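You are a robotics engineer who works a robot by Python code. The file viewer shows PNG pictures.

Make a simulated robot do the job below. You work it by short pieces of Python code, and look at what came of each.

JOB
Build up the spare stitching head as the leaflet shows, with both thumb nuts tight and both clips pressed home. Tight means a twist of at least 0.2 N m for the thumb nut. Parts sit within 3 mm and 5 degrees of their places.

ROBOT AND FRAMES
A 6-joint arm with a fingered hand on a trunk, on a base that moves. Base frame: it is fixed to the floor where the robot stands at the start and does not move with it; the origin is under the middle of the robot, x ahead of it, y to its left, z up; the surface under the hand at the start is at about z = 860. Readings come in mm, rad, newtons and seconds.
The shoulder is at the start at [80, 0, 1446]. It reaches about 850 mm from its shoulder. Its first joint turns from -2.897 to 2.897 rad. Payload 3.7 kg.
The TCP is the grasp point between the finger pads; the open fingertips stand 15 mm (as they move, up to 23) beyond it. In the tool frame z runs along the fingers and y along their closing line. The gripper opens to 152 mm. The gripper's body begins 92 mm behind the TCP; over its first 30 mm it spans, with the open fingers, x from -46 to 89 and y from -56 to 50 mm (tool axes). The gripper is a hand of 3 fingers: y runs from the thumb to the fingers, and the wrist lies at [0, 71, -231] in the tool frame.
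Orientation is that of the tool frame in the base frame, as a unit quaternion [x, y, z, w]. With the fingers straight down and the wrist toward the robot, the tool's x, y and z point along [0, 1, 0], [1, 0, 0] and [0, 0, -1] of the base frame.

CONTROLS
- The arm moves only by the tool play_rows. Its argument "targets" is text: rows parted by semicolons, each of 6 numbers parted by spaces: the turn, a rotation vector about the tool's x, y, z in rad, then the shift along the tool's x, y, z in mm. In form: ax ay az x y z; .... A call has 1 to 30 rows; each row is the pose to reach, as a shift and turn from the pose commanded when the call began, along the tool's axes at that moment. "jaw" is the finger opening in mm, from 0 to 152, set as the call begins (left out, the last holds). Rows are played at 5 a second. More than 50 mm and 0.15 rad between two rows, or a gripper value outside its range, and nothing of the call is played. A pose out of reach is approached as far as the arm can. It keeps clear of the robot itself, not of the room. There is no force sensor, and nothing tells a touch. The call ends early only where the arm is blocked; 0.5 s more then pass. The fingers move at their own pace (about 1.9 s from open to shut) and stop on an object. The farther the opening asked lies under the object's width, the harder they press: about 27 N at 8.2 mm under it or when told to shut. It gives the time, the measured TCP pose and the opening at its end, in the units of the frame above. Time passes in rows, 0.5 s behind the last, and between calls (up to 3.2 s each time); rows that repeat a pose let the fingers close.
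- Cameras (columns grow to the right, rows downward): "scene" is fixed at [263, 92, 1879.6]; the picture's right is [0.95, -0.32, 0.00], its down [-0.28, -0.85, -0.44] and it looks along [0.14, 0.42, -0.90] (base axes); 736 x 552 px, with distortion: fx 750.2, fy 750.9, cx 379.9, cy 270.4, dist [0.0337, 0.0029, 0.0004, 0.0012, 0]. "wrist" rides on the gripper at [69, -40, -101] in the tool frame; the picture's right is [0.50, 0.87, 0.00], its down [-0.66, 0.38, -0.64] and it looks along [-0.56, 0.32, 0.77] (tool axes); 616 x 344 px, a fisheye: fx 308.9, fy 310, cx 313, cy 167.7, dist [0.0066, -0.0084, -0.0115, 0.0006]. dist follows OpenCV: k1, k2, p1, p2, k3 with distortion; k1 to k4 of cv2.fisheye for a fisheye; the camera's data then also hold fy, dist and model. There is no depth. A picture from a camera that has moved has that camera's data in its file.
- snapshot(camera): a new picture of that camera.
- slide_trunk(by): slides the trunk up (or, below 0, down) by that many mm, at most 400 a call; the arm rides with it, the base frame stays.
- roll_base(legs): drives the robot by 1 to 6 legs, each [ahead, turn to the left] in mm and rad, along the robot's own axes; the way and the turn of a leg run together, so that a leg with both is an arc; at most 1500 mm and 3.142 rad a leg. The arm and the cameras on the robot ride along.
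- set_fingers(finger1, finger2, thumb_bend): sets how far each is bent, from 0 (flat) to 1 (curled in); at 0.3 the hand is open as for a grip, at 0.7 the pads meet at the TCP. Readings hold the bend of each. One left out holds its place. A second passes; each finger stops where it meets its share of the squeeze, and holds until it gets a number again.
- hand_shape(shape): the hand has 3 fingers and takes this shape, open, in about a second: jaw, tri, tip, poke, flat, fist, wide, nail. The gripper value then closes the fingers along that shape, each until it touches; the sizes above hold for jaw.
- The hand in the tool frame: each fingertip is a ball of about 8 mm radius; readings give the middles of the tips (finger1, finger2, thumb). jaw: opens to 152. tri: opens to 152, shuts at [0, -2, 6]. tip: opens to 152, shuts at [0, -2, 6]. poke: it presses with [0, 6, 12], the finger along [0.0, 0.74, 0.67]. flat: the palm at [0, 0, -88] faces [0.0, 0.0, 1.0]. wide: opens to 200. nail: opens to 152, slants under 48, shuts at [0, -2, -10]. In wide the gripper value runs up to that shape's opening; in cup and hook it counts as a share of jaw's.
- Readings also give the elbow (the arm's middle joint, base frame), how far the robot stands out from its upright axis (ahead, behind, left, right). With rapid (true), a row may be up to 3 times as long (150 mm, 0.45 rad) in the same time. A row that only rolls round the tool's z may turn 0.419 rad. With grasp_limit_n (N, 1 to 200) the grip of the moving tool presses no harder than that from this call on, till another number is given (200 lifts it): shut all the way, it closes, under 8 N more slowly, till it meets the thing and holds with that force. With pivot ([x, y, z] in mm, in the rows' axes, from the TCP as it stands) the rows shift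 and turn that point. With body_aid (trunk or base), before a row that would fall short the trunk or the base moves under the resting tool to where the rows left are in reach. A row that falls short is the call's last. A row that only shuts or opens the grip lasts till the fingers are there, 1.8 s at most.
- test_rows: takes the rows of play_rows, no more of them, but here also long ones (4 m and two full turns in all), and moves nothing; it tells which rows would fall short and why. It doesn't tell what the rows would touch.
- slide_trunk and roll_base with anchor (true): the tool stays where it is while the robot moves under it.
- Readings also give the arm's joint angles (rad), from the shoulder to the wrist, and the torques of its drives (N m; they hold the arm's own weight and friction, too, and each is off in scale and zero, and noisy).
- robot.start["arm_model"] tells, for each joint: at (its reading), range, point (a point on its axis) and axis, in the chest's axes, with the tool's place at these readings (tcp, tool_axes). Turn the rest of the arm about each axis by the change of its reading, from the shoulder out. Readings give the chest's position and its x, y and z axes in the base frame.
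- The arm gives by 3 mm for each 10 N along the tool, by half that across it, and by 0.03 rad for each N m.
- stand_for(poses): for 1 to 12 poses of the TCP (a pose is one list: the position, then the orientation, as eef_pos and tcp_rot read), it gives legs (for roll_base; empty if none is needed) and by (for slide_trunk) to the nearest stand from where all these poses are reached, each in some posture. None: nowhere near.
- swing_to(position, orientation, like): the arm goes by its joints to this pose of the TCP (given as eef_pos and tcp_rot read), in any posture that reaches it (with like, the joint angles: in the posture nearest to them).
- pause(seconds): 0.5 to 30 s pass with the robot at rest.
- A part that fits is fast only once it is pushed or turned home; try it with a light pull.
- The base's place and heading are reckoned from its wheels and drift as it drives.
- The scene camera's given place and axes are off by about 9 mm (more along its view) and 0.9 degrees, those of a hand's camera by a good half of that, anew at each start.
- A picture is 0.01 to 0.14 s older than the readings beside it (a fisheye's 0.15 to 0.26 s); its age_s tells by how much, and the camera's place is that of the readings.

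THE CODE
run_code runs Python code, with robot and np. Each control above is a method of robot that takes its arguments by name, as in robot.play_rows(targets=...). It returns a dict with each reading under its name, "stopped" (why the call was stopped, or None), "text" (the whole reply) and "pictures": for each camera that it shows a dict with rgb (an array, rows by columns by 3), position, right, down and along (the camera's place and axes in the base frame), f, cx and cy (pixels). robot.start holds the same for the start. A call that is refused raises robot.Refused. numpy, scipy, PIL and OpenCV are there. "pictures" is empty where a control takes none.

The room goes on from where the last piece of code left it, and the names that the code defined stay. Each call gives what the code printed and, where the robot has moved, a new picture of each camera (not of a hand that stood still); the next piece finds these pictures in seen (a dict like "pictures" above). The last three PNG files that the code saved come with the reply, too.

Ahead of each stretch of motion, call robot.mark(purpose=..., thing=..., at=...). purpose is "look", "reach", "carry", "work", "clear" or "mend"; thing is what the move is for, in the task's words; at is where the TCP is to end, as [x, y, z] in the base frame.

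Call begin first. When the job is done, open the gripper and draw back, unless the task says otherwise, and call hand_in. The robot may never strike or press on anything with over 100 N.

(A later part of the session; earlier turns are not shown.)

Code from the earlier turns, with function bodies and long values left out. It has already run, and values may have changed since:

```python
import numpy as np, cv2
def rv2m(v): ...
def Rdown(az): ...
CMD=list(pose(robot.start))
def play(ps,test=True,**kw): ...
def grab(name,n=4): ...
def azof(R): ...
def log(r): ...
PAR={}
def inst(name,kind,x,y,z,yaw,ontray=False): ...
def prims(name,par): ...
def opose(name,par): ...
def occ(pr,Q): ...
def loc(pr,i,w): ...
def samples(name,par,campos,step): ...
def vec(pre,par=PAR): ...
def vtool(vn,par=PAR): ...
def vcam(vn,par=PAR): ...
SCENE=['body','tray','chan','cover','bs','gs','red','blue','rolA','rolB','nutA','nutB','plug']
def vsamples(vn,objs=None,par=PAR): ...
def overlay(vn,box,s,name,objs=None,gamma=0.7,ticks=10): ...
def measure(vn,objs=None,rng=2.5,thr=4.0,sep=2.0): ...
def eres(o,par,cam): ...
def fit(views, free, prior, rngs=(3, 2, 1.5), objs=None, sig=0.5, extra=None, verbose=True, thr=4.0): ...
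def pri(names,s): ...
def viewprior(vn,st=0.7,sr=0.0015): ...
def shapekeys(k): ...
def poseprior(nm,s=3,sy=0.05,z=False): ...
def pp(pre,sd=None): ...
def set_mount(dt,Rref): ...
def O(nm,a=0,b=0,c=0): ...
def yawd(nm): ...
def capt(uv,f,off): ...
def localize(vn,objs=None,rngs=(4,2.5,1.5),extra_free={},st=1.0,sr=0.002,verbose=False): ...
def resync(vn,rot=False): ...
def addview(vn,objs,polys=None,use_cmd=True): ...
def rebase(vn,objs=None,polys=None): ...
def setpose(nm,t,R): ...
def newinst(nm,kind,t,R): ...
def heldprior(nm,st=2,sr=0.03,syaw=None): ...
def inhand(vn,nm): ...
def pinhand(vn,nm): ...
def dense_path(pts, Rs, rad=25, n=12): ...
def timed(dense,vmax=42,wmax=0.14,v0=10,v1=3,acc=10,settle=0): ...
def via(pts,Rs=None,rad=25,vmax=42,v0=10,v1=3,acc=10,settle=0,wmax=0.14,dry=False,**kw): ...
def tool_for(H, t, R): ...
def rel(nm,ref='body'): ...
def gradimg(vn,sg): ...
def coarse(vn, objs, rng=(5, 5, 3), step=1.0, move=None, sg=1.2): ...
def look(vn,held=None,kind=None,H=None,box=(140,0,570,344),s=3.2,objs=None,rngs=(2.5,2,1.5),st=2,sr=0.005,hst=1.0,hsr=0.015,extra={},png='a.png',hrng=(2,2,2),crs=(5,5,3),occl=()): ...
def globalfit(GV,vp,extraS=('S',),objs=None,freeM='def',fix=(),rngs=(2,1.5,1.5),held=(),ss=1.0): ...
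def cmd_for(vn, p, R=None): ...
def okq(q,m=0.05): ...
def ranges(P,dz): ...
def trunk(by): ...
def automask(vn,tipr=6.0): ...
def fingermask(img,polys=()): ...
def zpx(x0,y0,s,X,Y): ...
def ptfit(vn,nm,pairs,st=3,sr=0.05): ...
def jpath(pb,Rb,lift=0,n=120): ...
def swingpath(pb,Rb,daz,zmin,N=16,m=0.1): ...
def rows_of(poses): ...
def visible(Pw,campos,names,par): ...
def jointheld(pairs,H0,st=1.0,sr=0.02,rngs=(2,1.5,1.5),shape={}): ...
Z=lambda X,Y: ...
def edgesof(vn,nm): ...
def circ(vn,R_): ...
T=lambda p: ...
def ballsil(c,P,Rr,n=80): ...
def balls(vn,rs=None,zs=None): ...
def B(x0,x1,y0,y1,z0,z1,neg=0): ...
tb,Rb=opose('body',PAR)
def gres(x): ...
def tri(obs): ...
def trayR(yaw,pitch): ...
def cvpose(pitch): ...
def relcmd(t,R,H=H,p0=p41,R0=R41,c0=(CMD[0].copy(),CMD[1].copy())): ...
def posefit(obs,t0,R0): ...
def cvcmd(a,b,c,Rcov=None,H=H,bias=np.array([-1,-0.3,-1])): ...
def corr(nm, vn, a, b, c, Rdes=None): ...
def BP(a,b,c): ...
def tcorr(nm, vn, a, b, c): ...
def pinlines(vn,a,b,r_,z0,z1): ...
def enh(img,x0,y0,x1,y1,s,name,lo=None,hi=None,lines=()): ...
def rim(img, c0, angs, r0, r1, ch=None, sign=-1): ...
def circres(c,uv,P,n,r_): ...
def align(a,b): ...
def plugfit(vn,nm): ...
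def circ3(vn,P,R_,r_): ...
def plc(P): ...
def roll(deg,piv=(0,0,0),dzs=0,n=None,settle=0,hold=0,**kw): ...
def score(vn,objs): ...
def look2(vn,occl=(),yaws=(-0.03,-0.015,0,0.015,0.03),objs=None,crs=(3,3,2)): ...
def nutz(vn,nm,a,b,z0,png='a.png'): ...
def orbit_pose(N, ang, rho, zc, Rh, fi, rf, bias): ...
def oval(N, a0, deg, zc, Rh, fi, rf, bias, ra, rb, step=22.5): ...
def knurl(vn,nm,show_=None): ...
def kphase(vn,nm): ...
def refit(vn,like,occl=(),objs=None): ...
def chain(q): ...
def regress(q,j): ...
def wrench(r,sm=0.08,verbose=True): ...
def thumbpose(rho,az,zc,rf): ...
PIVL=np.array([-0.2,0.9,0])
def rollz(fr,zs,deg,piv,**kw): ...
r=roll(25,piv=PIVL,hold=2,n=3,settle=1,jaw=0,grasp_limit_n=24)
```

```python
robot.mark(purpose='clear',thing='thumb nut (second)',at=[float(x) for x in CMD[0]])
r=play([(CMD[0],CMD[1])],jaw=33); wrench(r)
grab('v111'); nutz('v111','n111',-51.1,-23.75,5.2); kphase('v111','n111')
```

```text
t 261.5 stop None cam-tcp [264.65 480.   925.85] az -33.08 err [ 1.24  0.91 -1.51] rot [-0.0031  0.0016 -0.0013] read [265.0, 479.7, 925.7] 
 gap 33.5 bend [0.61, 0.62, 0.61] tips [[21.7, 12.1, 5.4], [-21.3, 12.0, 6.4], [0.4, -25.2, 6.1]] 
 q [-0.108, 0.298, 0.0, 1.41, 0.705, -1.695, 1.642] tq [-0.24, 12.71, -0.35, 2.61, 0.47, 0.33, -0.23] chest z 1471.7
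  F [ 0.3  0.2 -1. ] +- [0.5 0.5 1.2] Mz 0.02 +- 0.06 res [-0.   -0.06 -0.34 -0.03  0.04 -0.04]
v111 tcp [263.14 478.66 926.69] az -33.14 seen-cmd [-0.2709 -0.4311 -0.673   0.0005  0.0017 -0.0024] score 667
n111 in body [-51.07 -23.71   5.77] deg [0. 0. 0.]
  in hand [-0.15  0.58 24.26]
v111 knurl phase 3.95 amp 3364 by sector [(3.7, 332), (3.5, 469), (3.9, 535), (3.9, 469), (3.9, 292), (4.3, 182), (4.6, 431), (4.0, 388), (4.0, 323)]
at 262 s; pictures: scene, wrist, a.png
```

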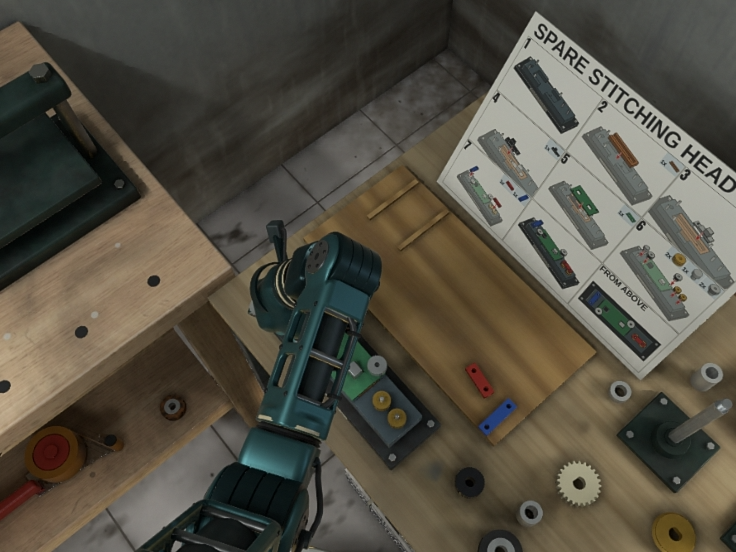

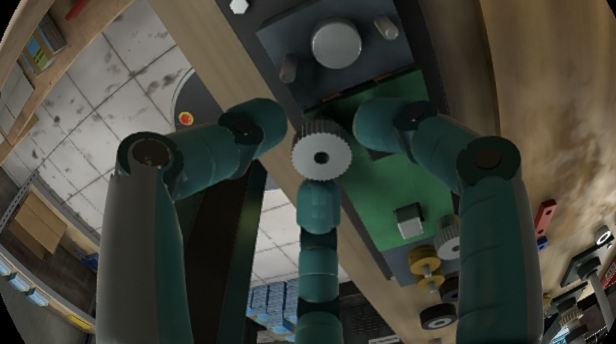

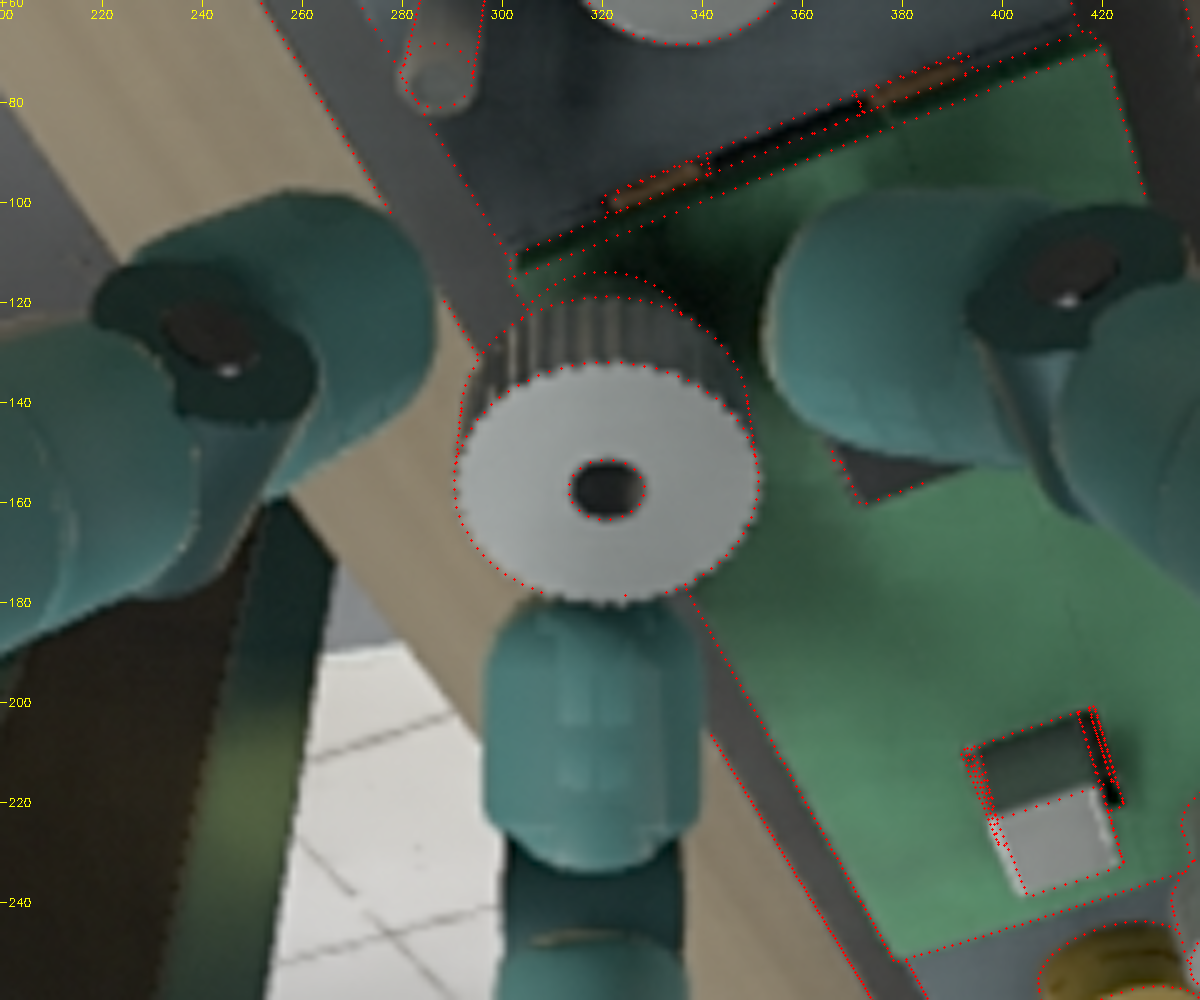

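```python
newinst('nutL','nut',BP(-51.1,-23.75,5.4),Rb); SCENE.append('nutL')
tr_,Rr_=opose('red',PAR); print(tr_,yawd('red'),{k:round(float(v),2) for k,v in PAR.items() if k.startswith(('red.','blue.','rol.'))})
azr=yawd('red')%360; Rg=Rdown(azr); bias=np.array([-0.2,-0.3,-0.5])
Pr=tr_+[0,0,16.2]-Rg@np.array([0,13.4,0])-bias; print(Pr,ranges(Pr,0))
robot.mark(purpose='reach',thing='red clip',at=[float(x) for x in Pr])
ps=via([CMD[0]+[0,0,34],Pr+[0,0,62],Pr+[0,0,9]],[327,azr+3,azr],rad=22,vmax=45,v0=9,v1=4,acc=11,settle=1,dry=True); print(len(ps),[p.round(0).tolist() for p,R in ps])
r=play(ps,jaw=31,grasp_limit_n=5)
grab('v112'); look('v112',box=(180,40,480,260),s=4); pinhand('v112','red')
```

```text
[479.49536173 354.17567584 868.49563132] -77.46010016162008 {'red.l': 23.91, 'red.w': 7.93, 'red.h': 7.65, 'red.ha': 15.09, 'red.hr': 3.25, 'blue.l': 29.05, 'blue.w': 7.89, 'blue.h': 7.58, 'blue.ha': 21.15, 'blue.hr': 3.26, 'rol.r': 12.09, 'rol.h': 11.88, 'rol.hr': 3.14}
[476.78596126 367.55601945 885.19563132] [(97, 206), (221, 331)]
13 [[263.0, 479.0, 936.0], [266.0, 477.0, 954.0], [291.0, 465.0, 960.0], [326.0, 447.0, 957.0], [363.0, 427.0, 955.0], [401.0, 407.0, 952.0], [436.0, 389.0, 950.0], [465.0, 374.0, 947.0], [477.0, 368.0, 927.0], [477.0, 368.0, 909.0], [477.0, 368.0, 898.0], [477.0, 368.0, 894.0], [477.0, 368.0, 894.0]]
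t 264.3 stop None cam-tcp [477.44 367.3  893.41] az -77.48 err [ 0.66 -0.26 -0.79] rot [-0.0043  0.0029 -0.0003] read [478.4, 366.7, 894.1] 
 gap 30.1 bend [0.62, 0.62, 0.62] tips [[20.6, 11.6, 6.4], [-21.3, 12.0, 6.4], [0.0, -24.1, 6.5]] 
 q [0.421, 0.445, 0.0, 1.054, 0.693, -1.379, 1.693] tq [-0.4, 14.62, -0.46, 3.06, 0.5, 0.32, -0.21] chest z 1471.7
v112 tcp [478.19 365.84 893.67] az -77.43 seen-cmd [ 1.401  -1.7142 -0.5292 -0.0015  0.005   0.0004] coarse [ 1. -2.  0.]
red in hand [-1.13 11.66 25.18] rot deg [ 0.25  0.21 90.03]
at 264 s; pictures: scene, wrist, a.png
```

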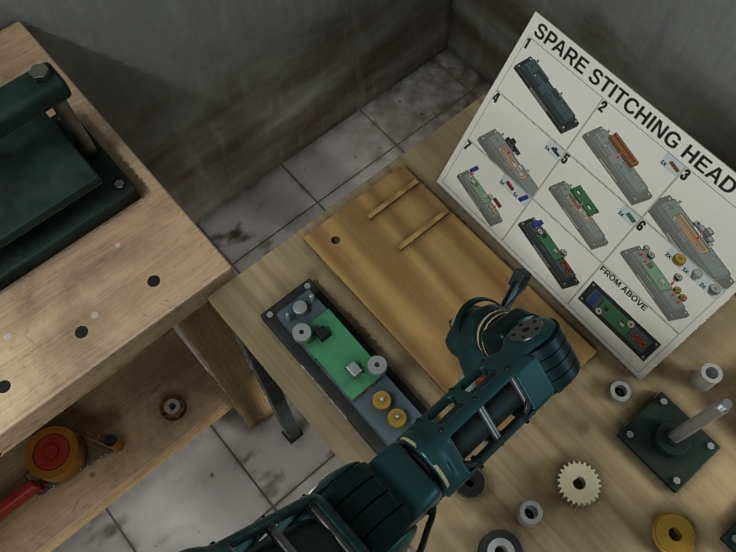

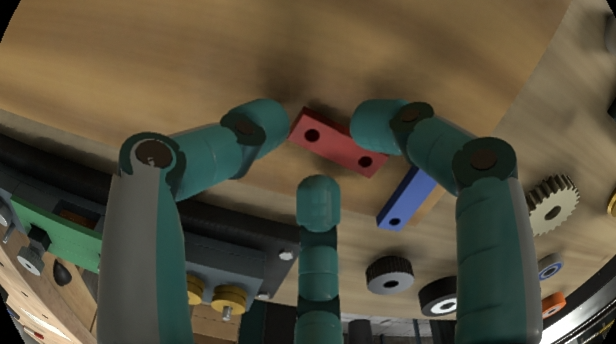

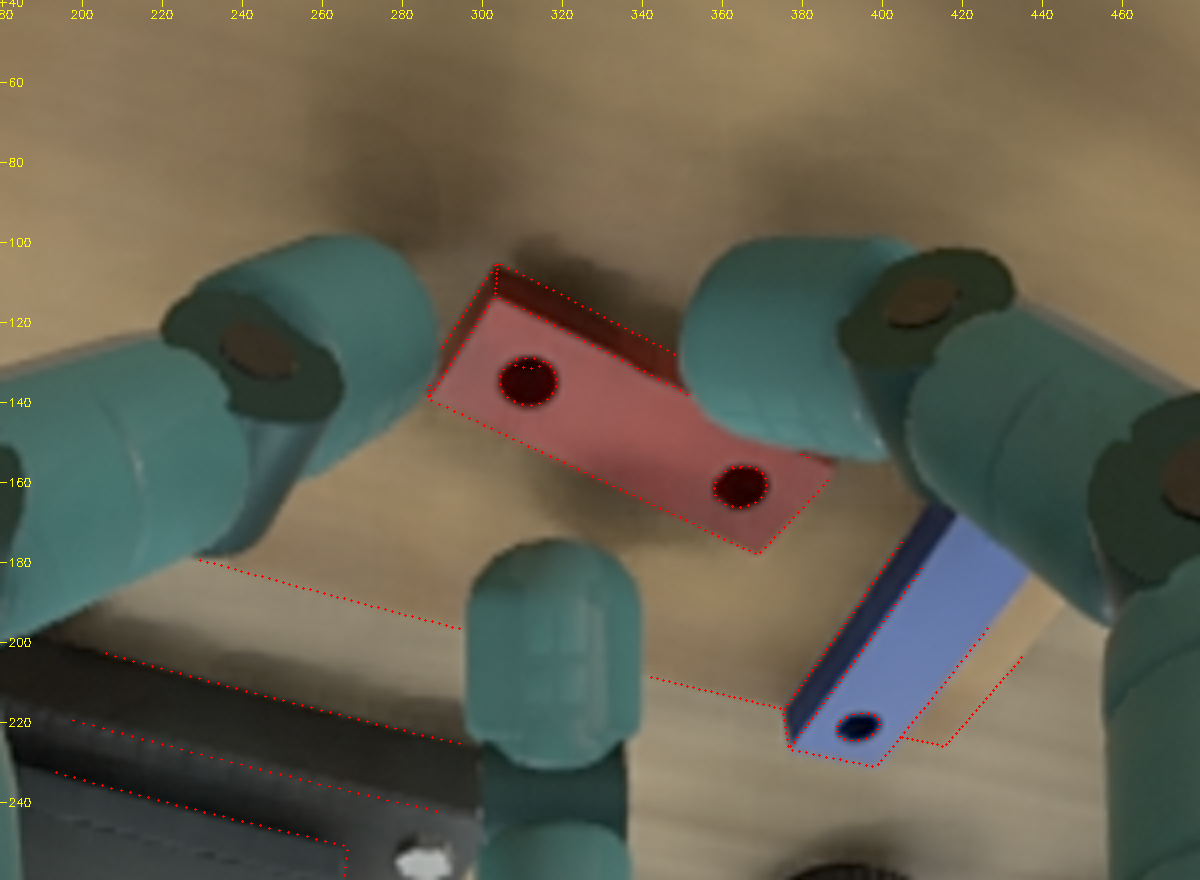

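```python
d=CMD[1]@np.array([-1.1,-2.0,9.2]); p0=CMD[0].copy(); p1=p0+d
r=play([(p0+d*[0.9,0.9,0.5],CMD[1]),(p0+d*[1,1,0.88],CMD[1]),(p1,CMD[1])]); wrench(r)
r=play([(p1,CMD[1])],jaw=0,grasp_limit_n=5); wrench(r)
Hr=inhand('v112','red'); SCENE.remove('red')
grab('v113'); H=look('v113','r113','red',(np.array([0,13.6,16.2]),Hr[1]),box=(220,60,440,230),s=5.5,hst=1.5,hsr=0.04,hrng=(3,3,1)); rel('r113','tray')
```

```text
t 265.1 stop None cam-tcp [476.19 369.61 885.02] az -77.30 err [0.92 0.34 0.03] rot [-0.0044  0.0031  0.0028] read [476.2, 368.2, 885.7] 
 gap 30.2 bend [0.62, 0.62, 0.62] tips [[20.6, 11.6, 6.4], [-21.3, 12.0, 6.4], [0.0, -24.1, 6.5]] 
 q [0.415, 0.449, 0.0, 1.014, 0.698, -1.347, 1.674] tq [-0.03, 15.09, -0.39, 2.5, 0.51, 0.36, -0.24] chest z 1471.8
  F [ 0.4 -0.  -0.7] +- [0.6 0.4 1.2] Mz 0.02 +- 0.06 res [ 0.21  0.16 -0.38  0.02  0.05 -0.05]
t 266.1 stop None cam-tcp [476.63 369.62 885.03] az -77.29 err [1.36 0.35 0.03] rot [-0.0041  0.0018  0.003 ] read [476.7, 368.2, 885.7] 
 gap 15.2 bend [0.66, 0.66, 0.66] tips [[13.7, 8.0, 5.5], [-13.6, 7.6, 5.5], [-0.5, -15.7, 5.9]] 
 q [0.415, 0.45, 0.0, 1.012, 0.698, -1.346, 1.674] tq [-0.2, 14.12, -0.46, 2.29, 0.41, 0.29, -0.17] chest z 1471.8
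  F [ 0.   0.2 -1.8] +- [0.6 0.4 1.2] Mz -0.02 +- 0.06 res [ 0.04 -0.83 -0.59 -0.08 -0.02  0.02]
v113 tcp [476.47 367.44 884.97] az -77.54 seen-cmd [ 1.1879 -1.828  -0.0262  0.0016  0.0027 -0.0014] coarse [ 1. -2.  0.]
r113 in hand [ 0.49 13.51 15.75] rot deg [ 0.89 -0.31 90.25]
r113 in tray [130.91 -54.15   0.69] deg [  0.32   0.87 -10.85]
at 266 s; pictures: scene, wrist, a.png
```

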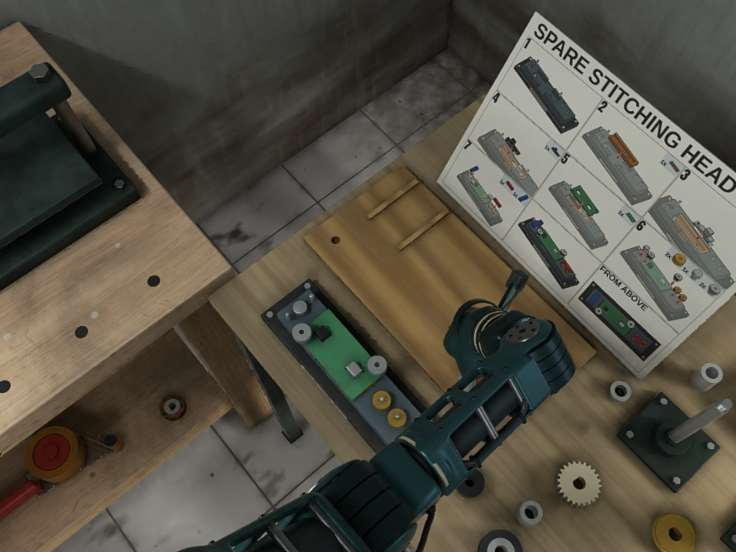

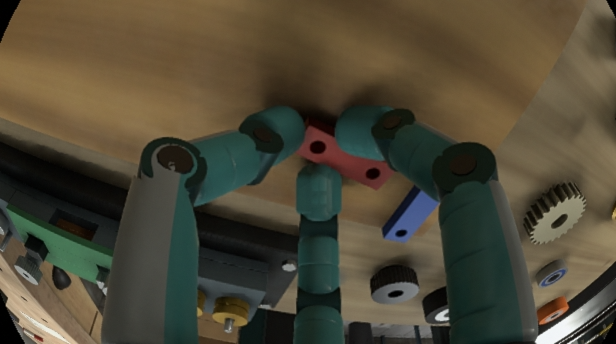

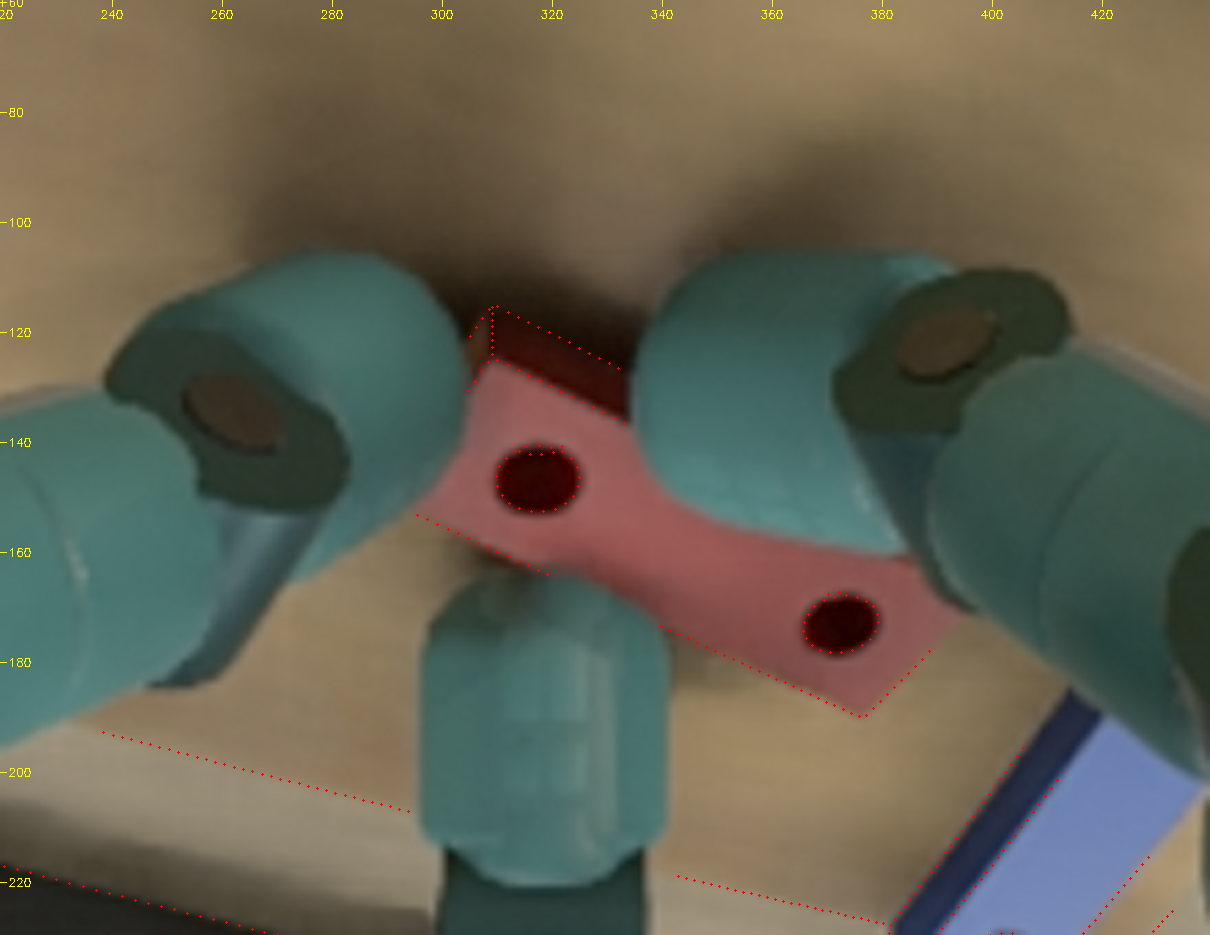

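```python
Rp=Rdown(293.02)
robot.mark(purpose='carry',thing='red clip',at=[float(x) for x in BP(103.2,0,12)-Rp@np.array([0.4,13.5,16])])
p0=CMD[0].copy(); r=play([(p0+[0,0,h],CMD[1]) for h in (4,12,20)]); wrench(r)
grab('v114'); H=look('v114','r114','red',H,box=(220,60,440,230),s=5.5,hst=1.5,hsr=0.05,hrng=(2,2,3)); rel('r114','tray')
```

```text
t 267.1 stop None cam-tcp [476.49 368.78 904.78] az -77.39 err [ 1.21 -0.49 -0.22] rot [-0.0016  0.0033  0.0013] read [476.1, 369.2, 906.1] 
 gap 15.8 bend [0.66, 0.66, 0.66] tips [[13.7, 8.0, 5.5], [-13.6, 7.6, 5.5], [-0.5, -15.7, 5.9]] 
 q [0.415, 0.433, 0.0, 1.117, 0.688, -1.414, 1.73] tq [-0.88, 14.18, -0.47, 3.06, 0.45, 0.22, -0.12] chest z 1471.7
  F [-0.4  0.5 -0.5] +- [0.6 0.4 1.2] Mz -0.01 +- 0.06 res [-0.64 -0.62  0.07 -0.04 -0.12  0.07]
v114 tcp [476.13 367.87 903.86] az -77.50 seen-cmd [ 0.8556 -1.3973 -1.1406  0.0015  0.003  -0.0007] coarse [ 0. -1. -1.]
r114 in hand [-0.22 14.36 16.43] rot deg [ 0.34  0.21 89.29]
r114 in tray [131.08 -55.15  18.9 ] deg [ 0.22  0.19 -9.85]
at 267 s; pictures: scene, wrist, a.png
```

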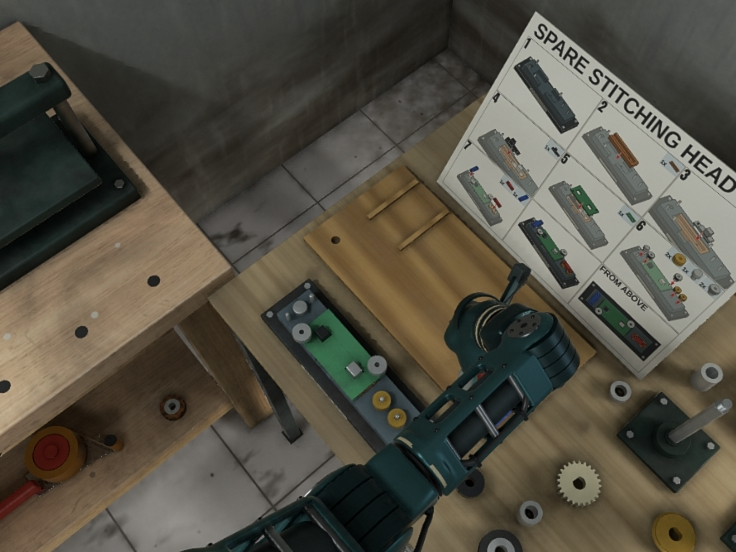

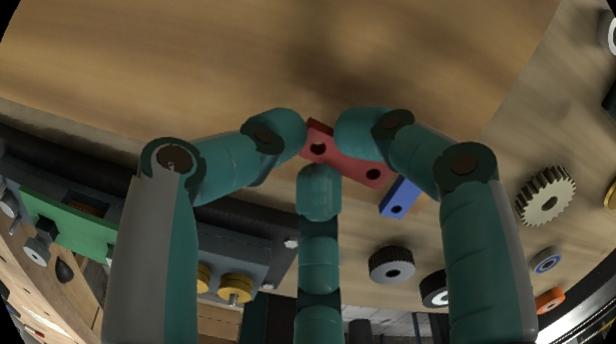

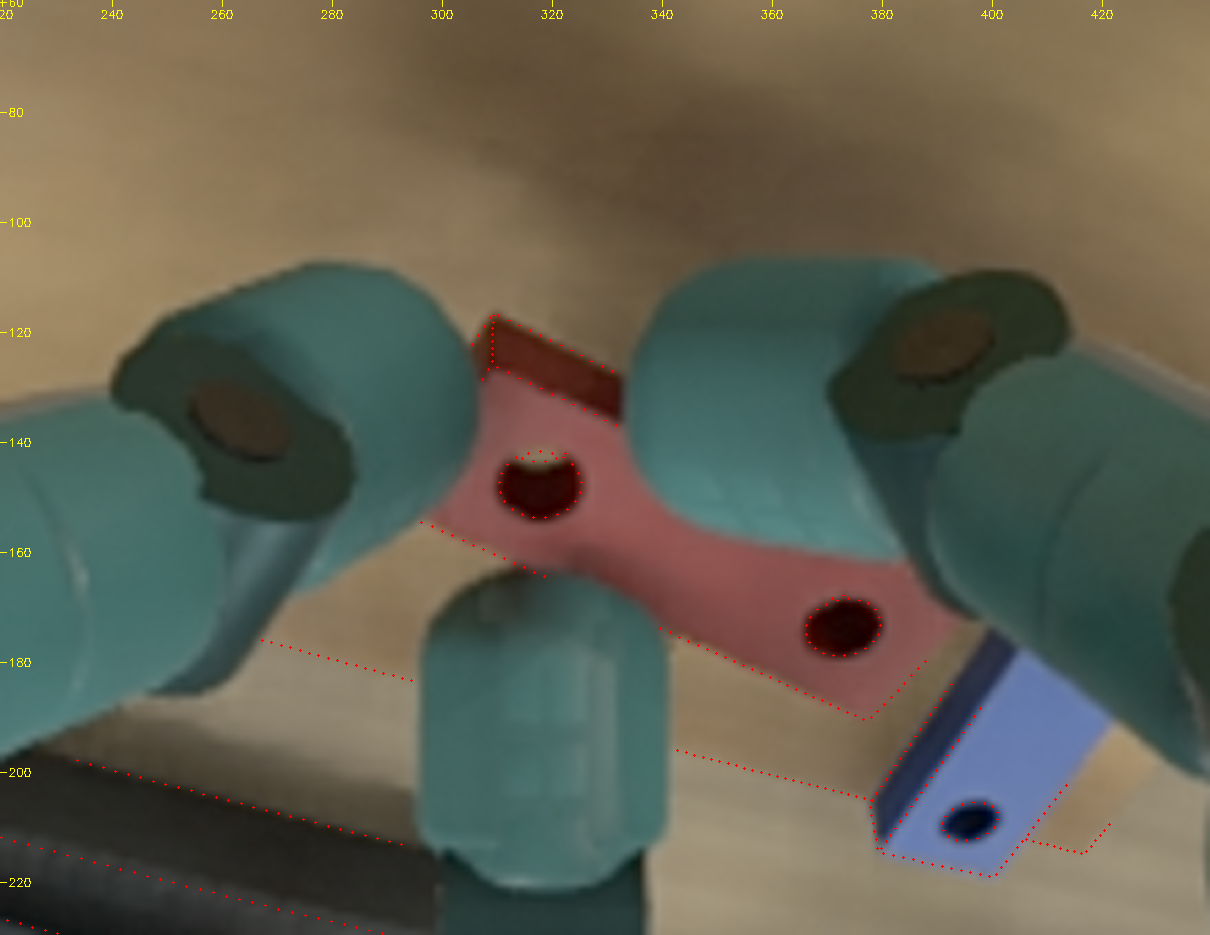

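```python
p1,R1=tool_for(H,BP(103.2,-0.05,25.5),Rb); R1=Rdown(azof(R1)); p1=BP(103.2,-0.05,25.5)-R1@H[0]-np.array([0.3,-0.9,-0.4]); print(p1,azof(R1))
ps=via([np.r_[CMD[0][:2],p1[2]+14],p1+[0,0,14],p1],[CMD[1],R1,R1],rad=16,vmax=28,v0=8,v1=3,acc=7,settle=1,dry=True); print(len(ps),[p.round(0).tolist() for p,R in ps])
r=play(ps); wrench(r)
grab('v115'); H=look('v115','r115','red',H,box=(220,60,440,230),s=5.5,hst=1.0,hsr=0.03,hrng=(2,2,2)); rel('r115')
```

```text
[340.05720627 359.75127766 938.99655235] -67.68844563675285
12 [[475.0, 369.0, 913.0], [475.0, 369.0, 927.0], [472.0, 369.0, 948.0], [446.0, 367.0, 953.0], [419.0, 365.0, 953.0], [392.0, 363.0, 953.0], [370.0, 362.0, 953.0], [352.0, 361.0, 953.0], [341.0, 360.0, 949.0], [340.0, 360.0, 942.0], [340.0, 360.0, 939.0], [340.0, 360.0, 939.0]]
t 269.7 stop None cam-tcp [341.07 360.03 938.36] az -67.72 err [ 1.02  0.28 -0.64] rot [-0.0058  0.0038 -0.0005] read [341.3, 358.7, 939.6] 
 gap 15.8 bend [0.66, 0.66, 0.66] tips [[13.7, 8.0, 5.5], [-13.6, 7.6, 5.5], [-0.5, -15.7, 5.9]] 
 q [0.267, 0.084, 0.0, 1.752, 0.681, -1.651, 1.897] tq [-0.41, 8.93, -0.41, 2.78, 0.46, 0.44, -0.23] chest z 1471.7
  F [ 0.3  0.3 -1.5] +- [0.6 0.5 1.3] Mz 0.03 +- 0.06 res [-0.17 -0.65 -0.24 -0.01  0.01 -0.04]
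v115 tcp [340.7  358.22 939.34] az -67.84 seen-cmd [ 0.6381 -1.5279  0.3476 -0.0054  0.0088 -0.0026] coarse [ 0. -2.  0.]
r115 in hand [-0.32 14.42 16.85] rot deg [ 0.98  0.24 89.36]
r115 in body [104.    -0.29  25.86] deg [ 0.2   0.38 -0.22]
at 270 s; pictures: scene, wrist, a.png
```

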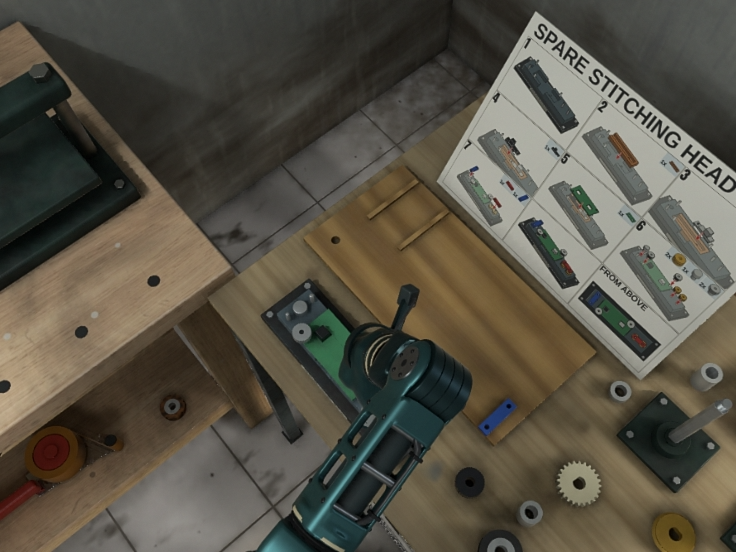

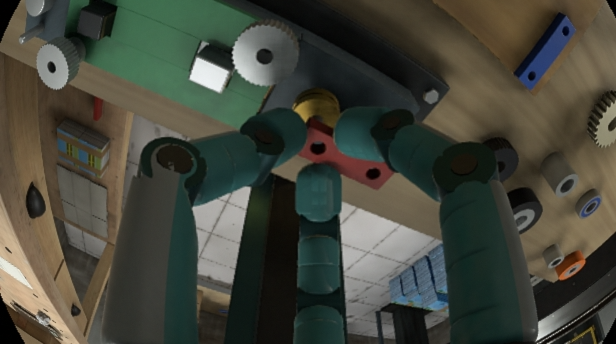

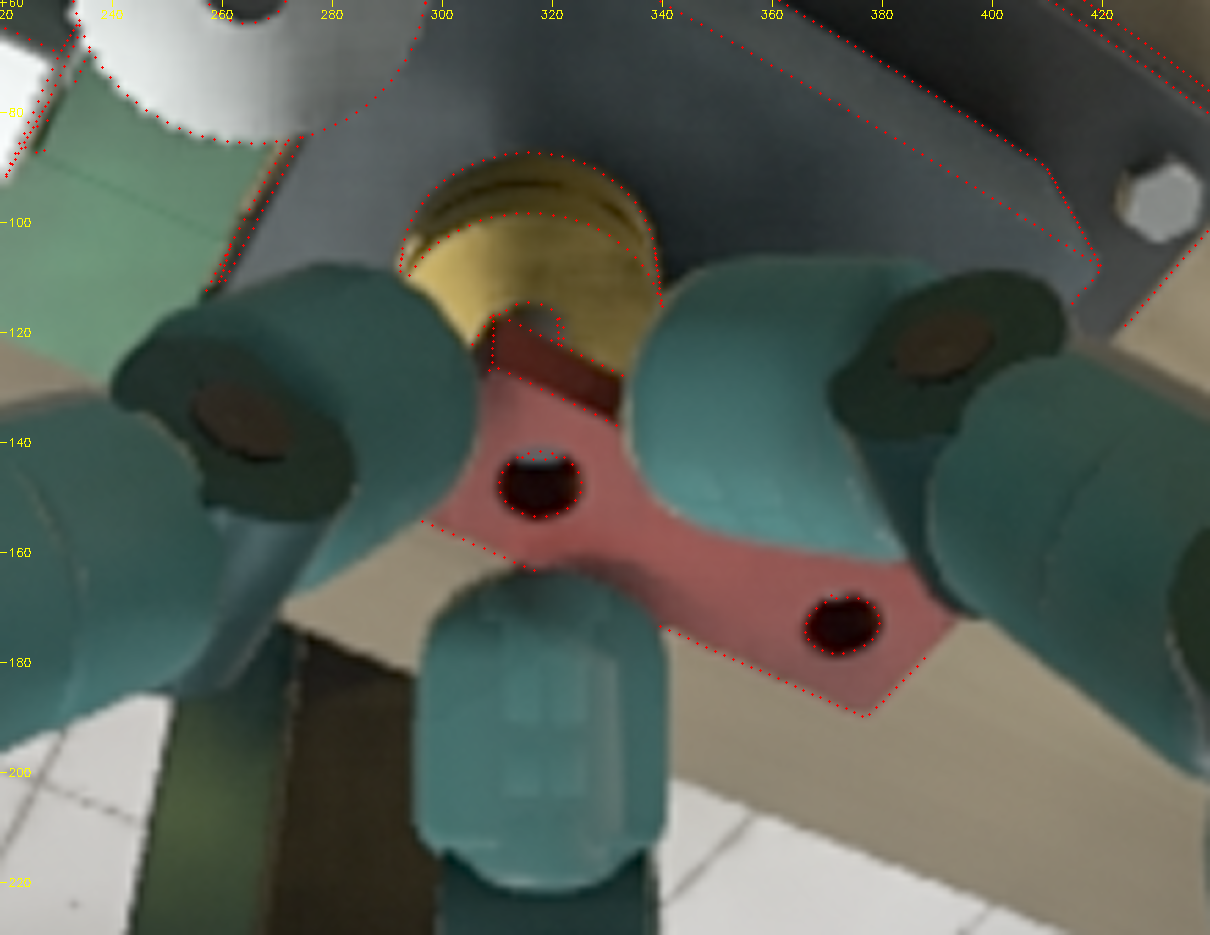

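```python
p1,R1=tcorr('r115','v115',103.2,-0.05,21.6); R1=rv2m([0,0,np.radians(0.2)])@R1; p0=CMD[0].copy()
r=play([(p0+(p1-p0)*[1.1,1.1,0.55],R1),(p1,R1),(p1,R1)]); wrench(r)
grab('v116'); H=look('v116','r116','red',H,box=(260,70,420,210),s=7.5,hst=0.6,hsr=0.02,hrng=(1,1,1)); rel('r116')
```

```text
t 270.6 stop None cam-tcp [341.52 361.47 934.24] az -67.73 err [ 1.55  0.89 -0.5 ] rot [-0.0075  0.0033 -0.0042] read [341.0, 360.1, 934.2] 
 gap 15.8 bend [0.66, 0.66, 0.66] tips [[13.7, 8.0, 5.5], [-13.6, 7.6, 5.5], [-0.5, -15.7, 5.9]] 
 q [0.265, 0.084, 0.0, 1.737, 0.679, -1.639, 1.89] tq [-0.42, 8.81, -0.38, 2.71, 0.46, 0.5, -0.24] chest z 1471.7
  F [ 0.6  0.4 -2. ] +- [0.6 0.5 1.3] Mz 0.02 +- 0.06 res [-0.18 -0.79 -0.33 -0.01  0.08 -0.05]
v116 tcp [340.49 359.04 934.25] az -67.83 seen-cmd [ 0.5217 -1.5421 -0.4888 -0.0058  0.0092 -0.006 ] coarse [ 0. -2. -1.]
r116 in hand [-0.28 14.24 16.57] rot deg [ 0.88 -0.79 89.66]
r116 in body [102.99  -0.12  21.04] deg [-0.55  0.97 -0.53]
at 271 s; pictures: scene, wrist, a.png
```

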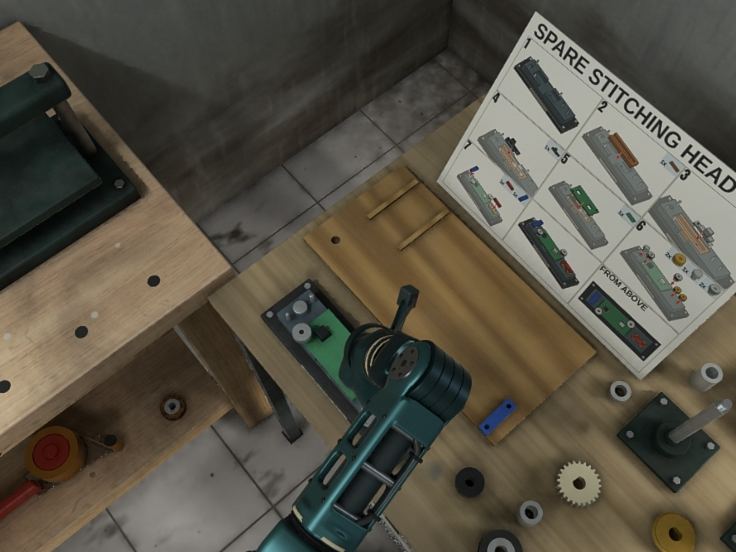

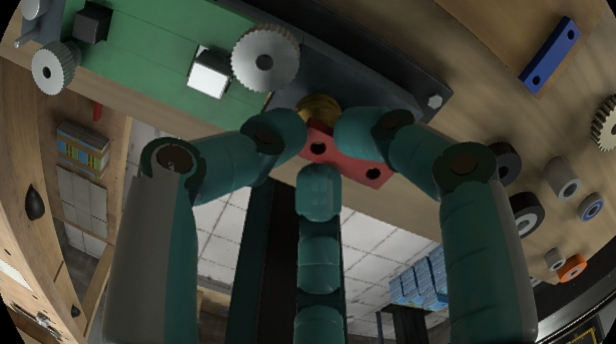

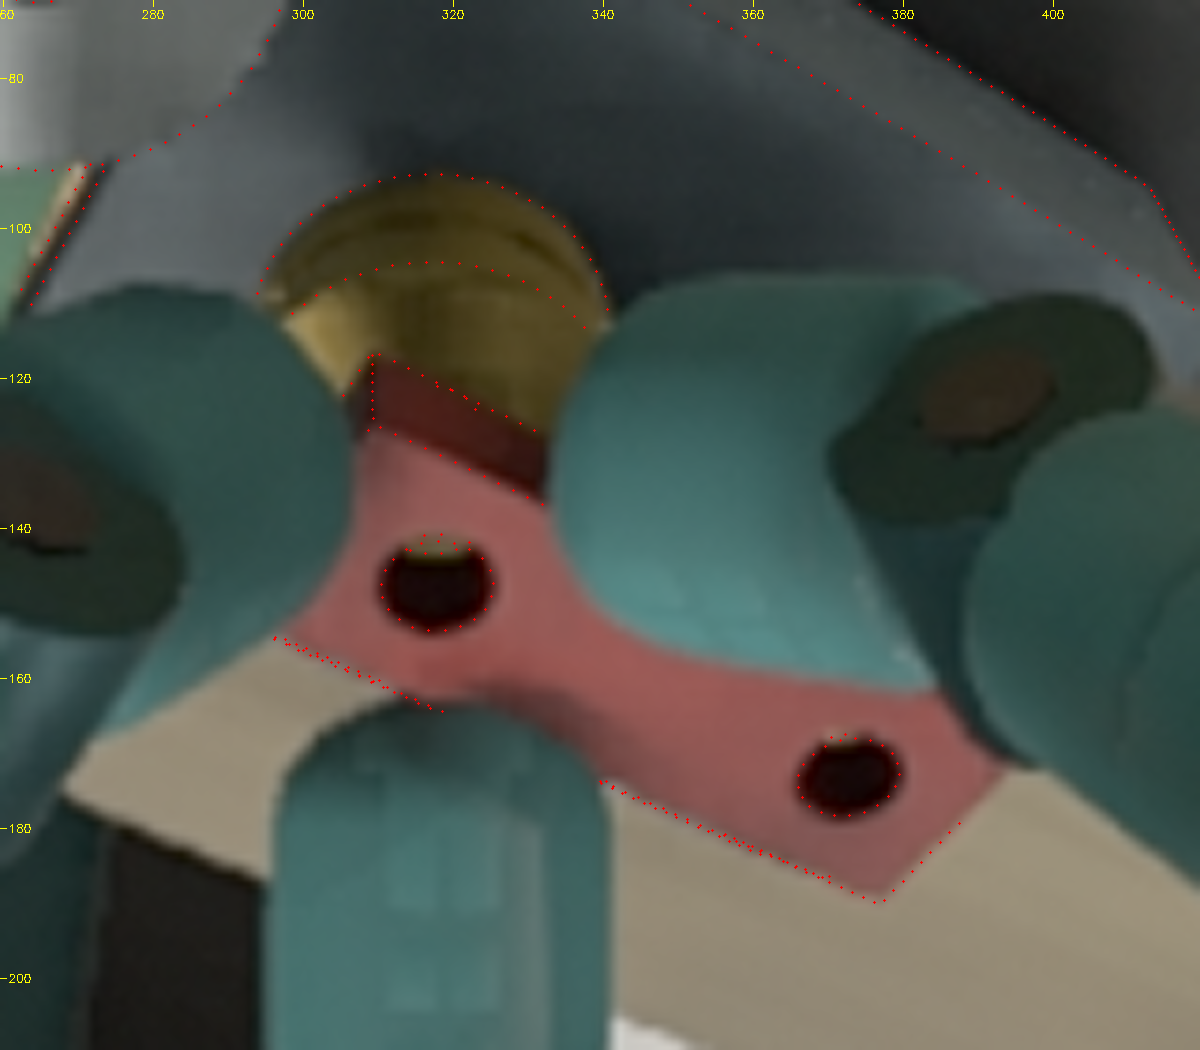

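```python
p0=CMD[0].copy(); R1=CMD[1]
r=play([(p0+[0,0,-h],R1) for h in (1.5,3,4,4)]); wrench(r)
grab('v117'); H=look('v117','r117','red',H,box=(260,70,420,210),s=7.5,hst=1,hsr=0.04,hrng=(1,1,2)); rel('r117')
```

```text
t 271.5 stop None cam-tcp [341.14 360.35 931.23] az -67.76 err [ 1.17 -0.23  0.49] rot [-0.007   0.0017 -0.0048] read [340.6, 360.1, 930.8] 
 gap 15.9 bend [0.66, 0.66, 0.66] tips [[13.7, 8.0, 5.5], [-13.6, 7.6, 5.5], [-0.5, -15.7, 5.9]] 
 q [0.262, 0.082, 0.0, 1.724, 0.677, -1.625, 1.881] tq [-0.97, 8.9, -0.39, 2.77, 0.59, 0.4, -0.07] chest z 1471.8
  F [-0.   1.2 -1.4] +- [0.6 0.5 1.3] Mz -0.09 +- 0.06 res [-0.73 -0.67 -0.27  0.12 -0.02  0.12]
v117 tcp [340.61 359.12 930.74] az -67.86 seen-cmd [ 0.6371 -1.4577 -0.0013 -0.0048  0.0082 -0.0065] coarse [ 0. -1. -1.]
r117 in hand [ 0.03 14.05 16.3 ] rot deg [ 1.63 -0.29 89.82]
r117 in body [102.76   0.35  17.79] deg [ 0.32  1.15 -0.71]
at 272 s; pictures: scene, wrist, a.png
```

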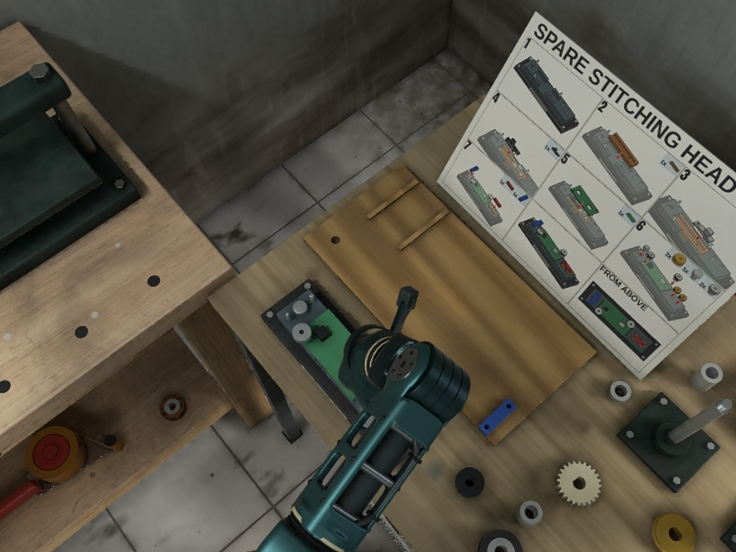

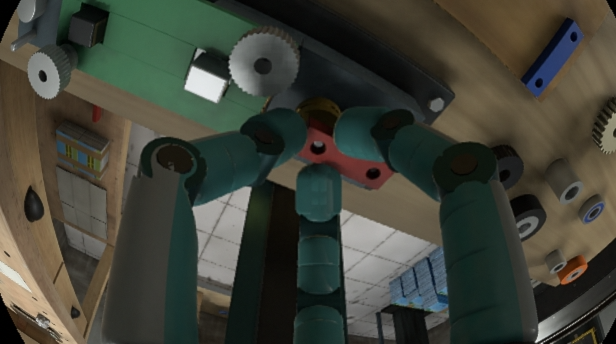

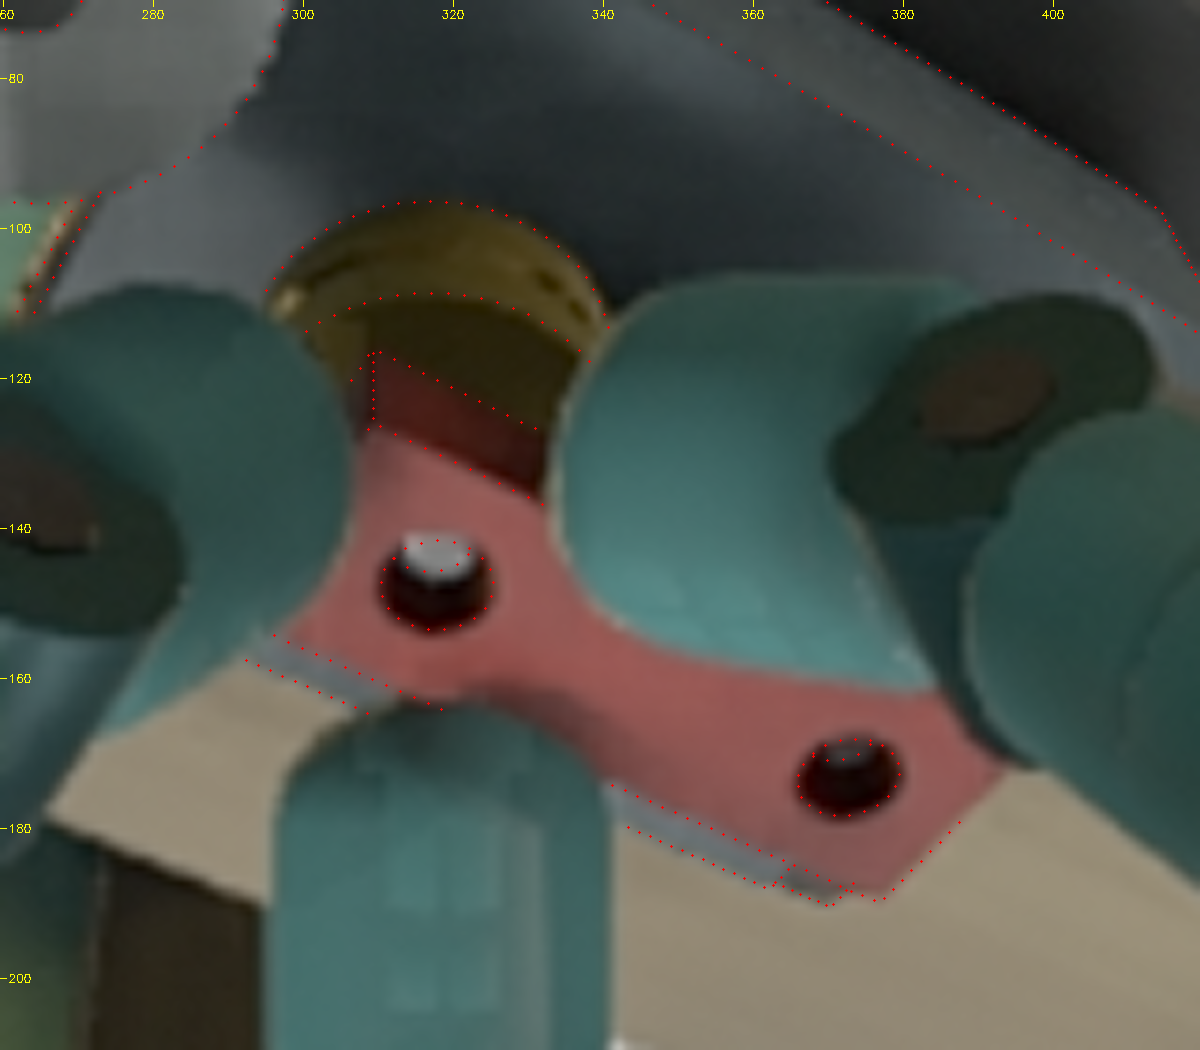

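```python
p0=CMD[0].copy(); R1=CMD[1]
r=play([(p0+[0,0,-h],R1) for h in (1.8,3.5,4.6,4.6)]); wrench(r)
grab('v118'); H=look('v118','r118','red',H,box=(260,70,420,210),s=7.5,hst=1,hsr=0.04,hrng=(1,1,2)); rel('r118')
```

```text
t 272.4 stop None cam-tcp [340.31 361.11 925.46] az -67.74 err [ 0.34  0.52 -0.68] rot [-0.0063  0.0032 -0.0044] read [341.9, 360.0, 927.0] 
 gap 15.9 bend [0.66, 0.66, 0.66] tips [[13.7, 8.0, 5.5], [-13.6, 7.6, 5.5], [-0.5, -15.7, 5.9]] 
 q [0.264, 0.08, 0.0, 1.709, 0.677, -1.613, 1.871] tq [-0.16, 8.84, -0.5, 2.71, 0.48, 0.4, -0.18] chest z 1471.7
  F [ 0.1  0.3 -1.3] +- [0.6 0.5 1.3] Mz -0.01 +- 0.06 res [ 0.08 -0.72 -0.35  0.01 -0.01  0.01]
v118 tcp [340.15 359.14 926.33] az -67.83 seen-cmd [ 0.1802 -1.4442  0.1957 -0.0054  0.0088 -0.006 ] coarse [ 0. -1.  0.]
r118 in hand [ 0.08 13.99 16.22] rot deg [ 0.48  0.42 89.16]
r118 in body [102.52  -0.03  13.47] deg [-0.01 -0.06 -0.01]
at 272 s; pictures: scene, wrist, a.png
```

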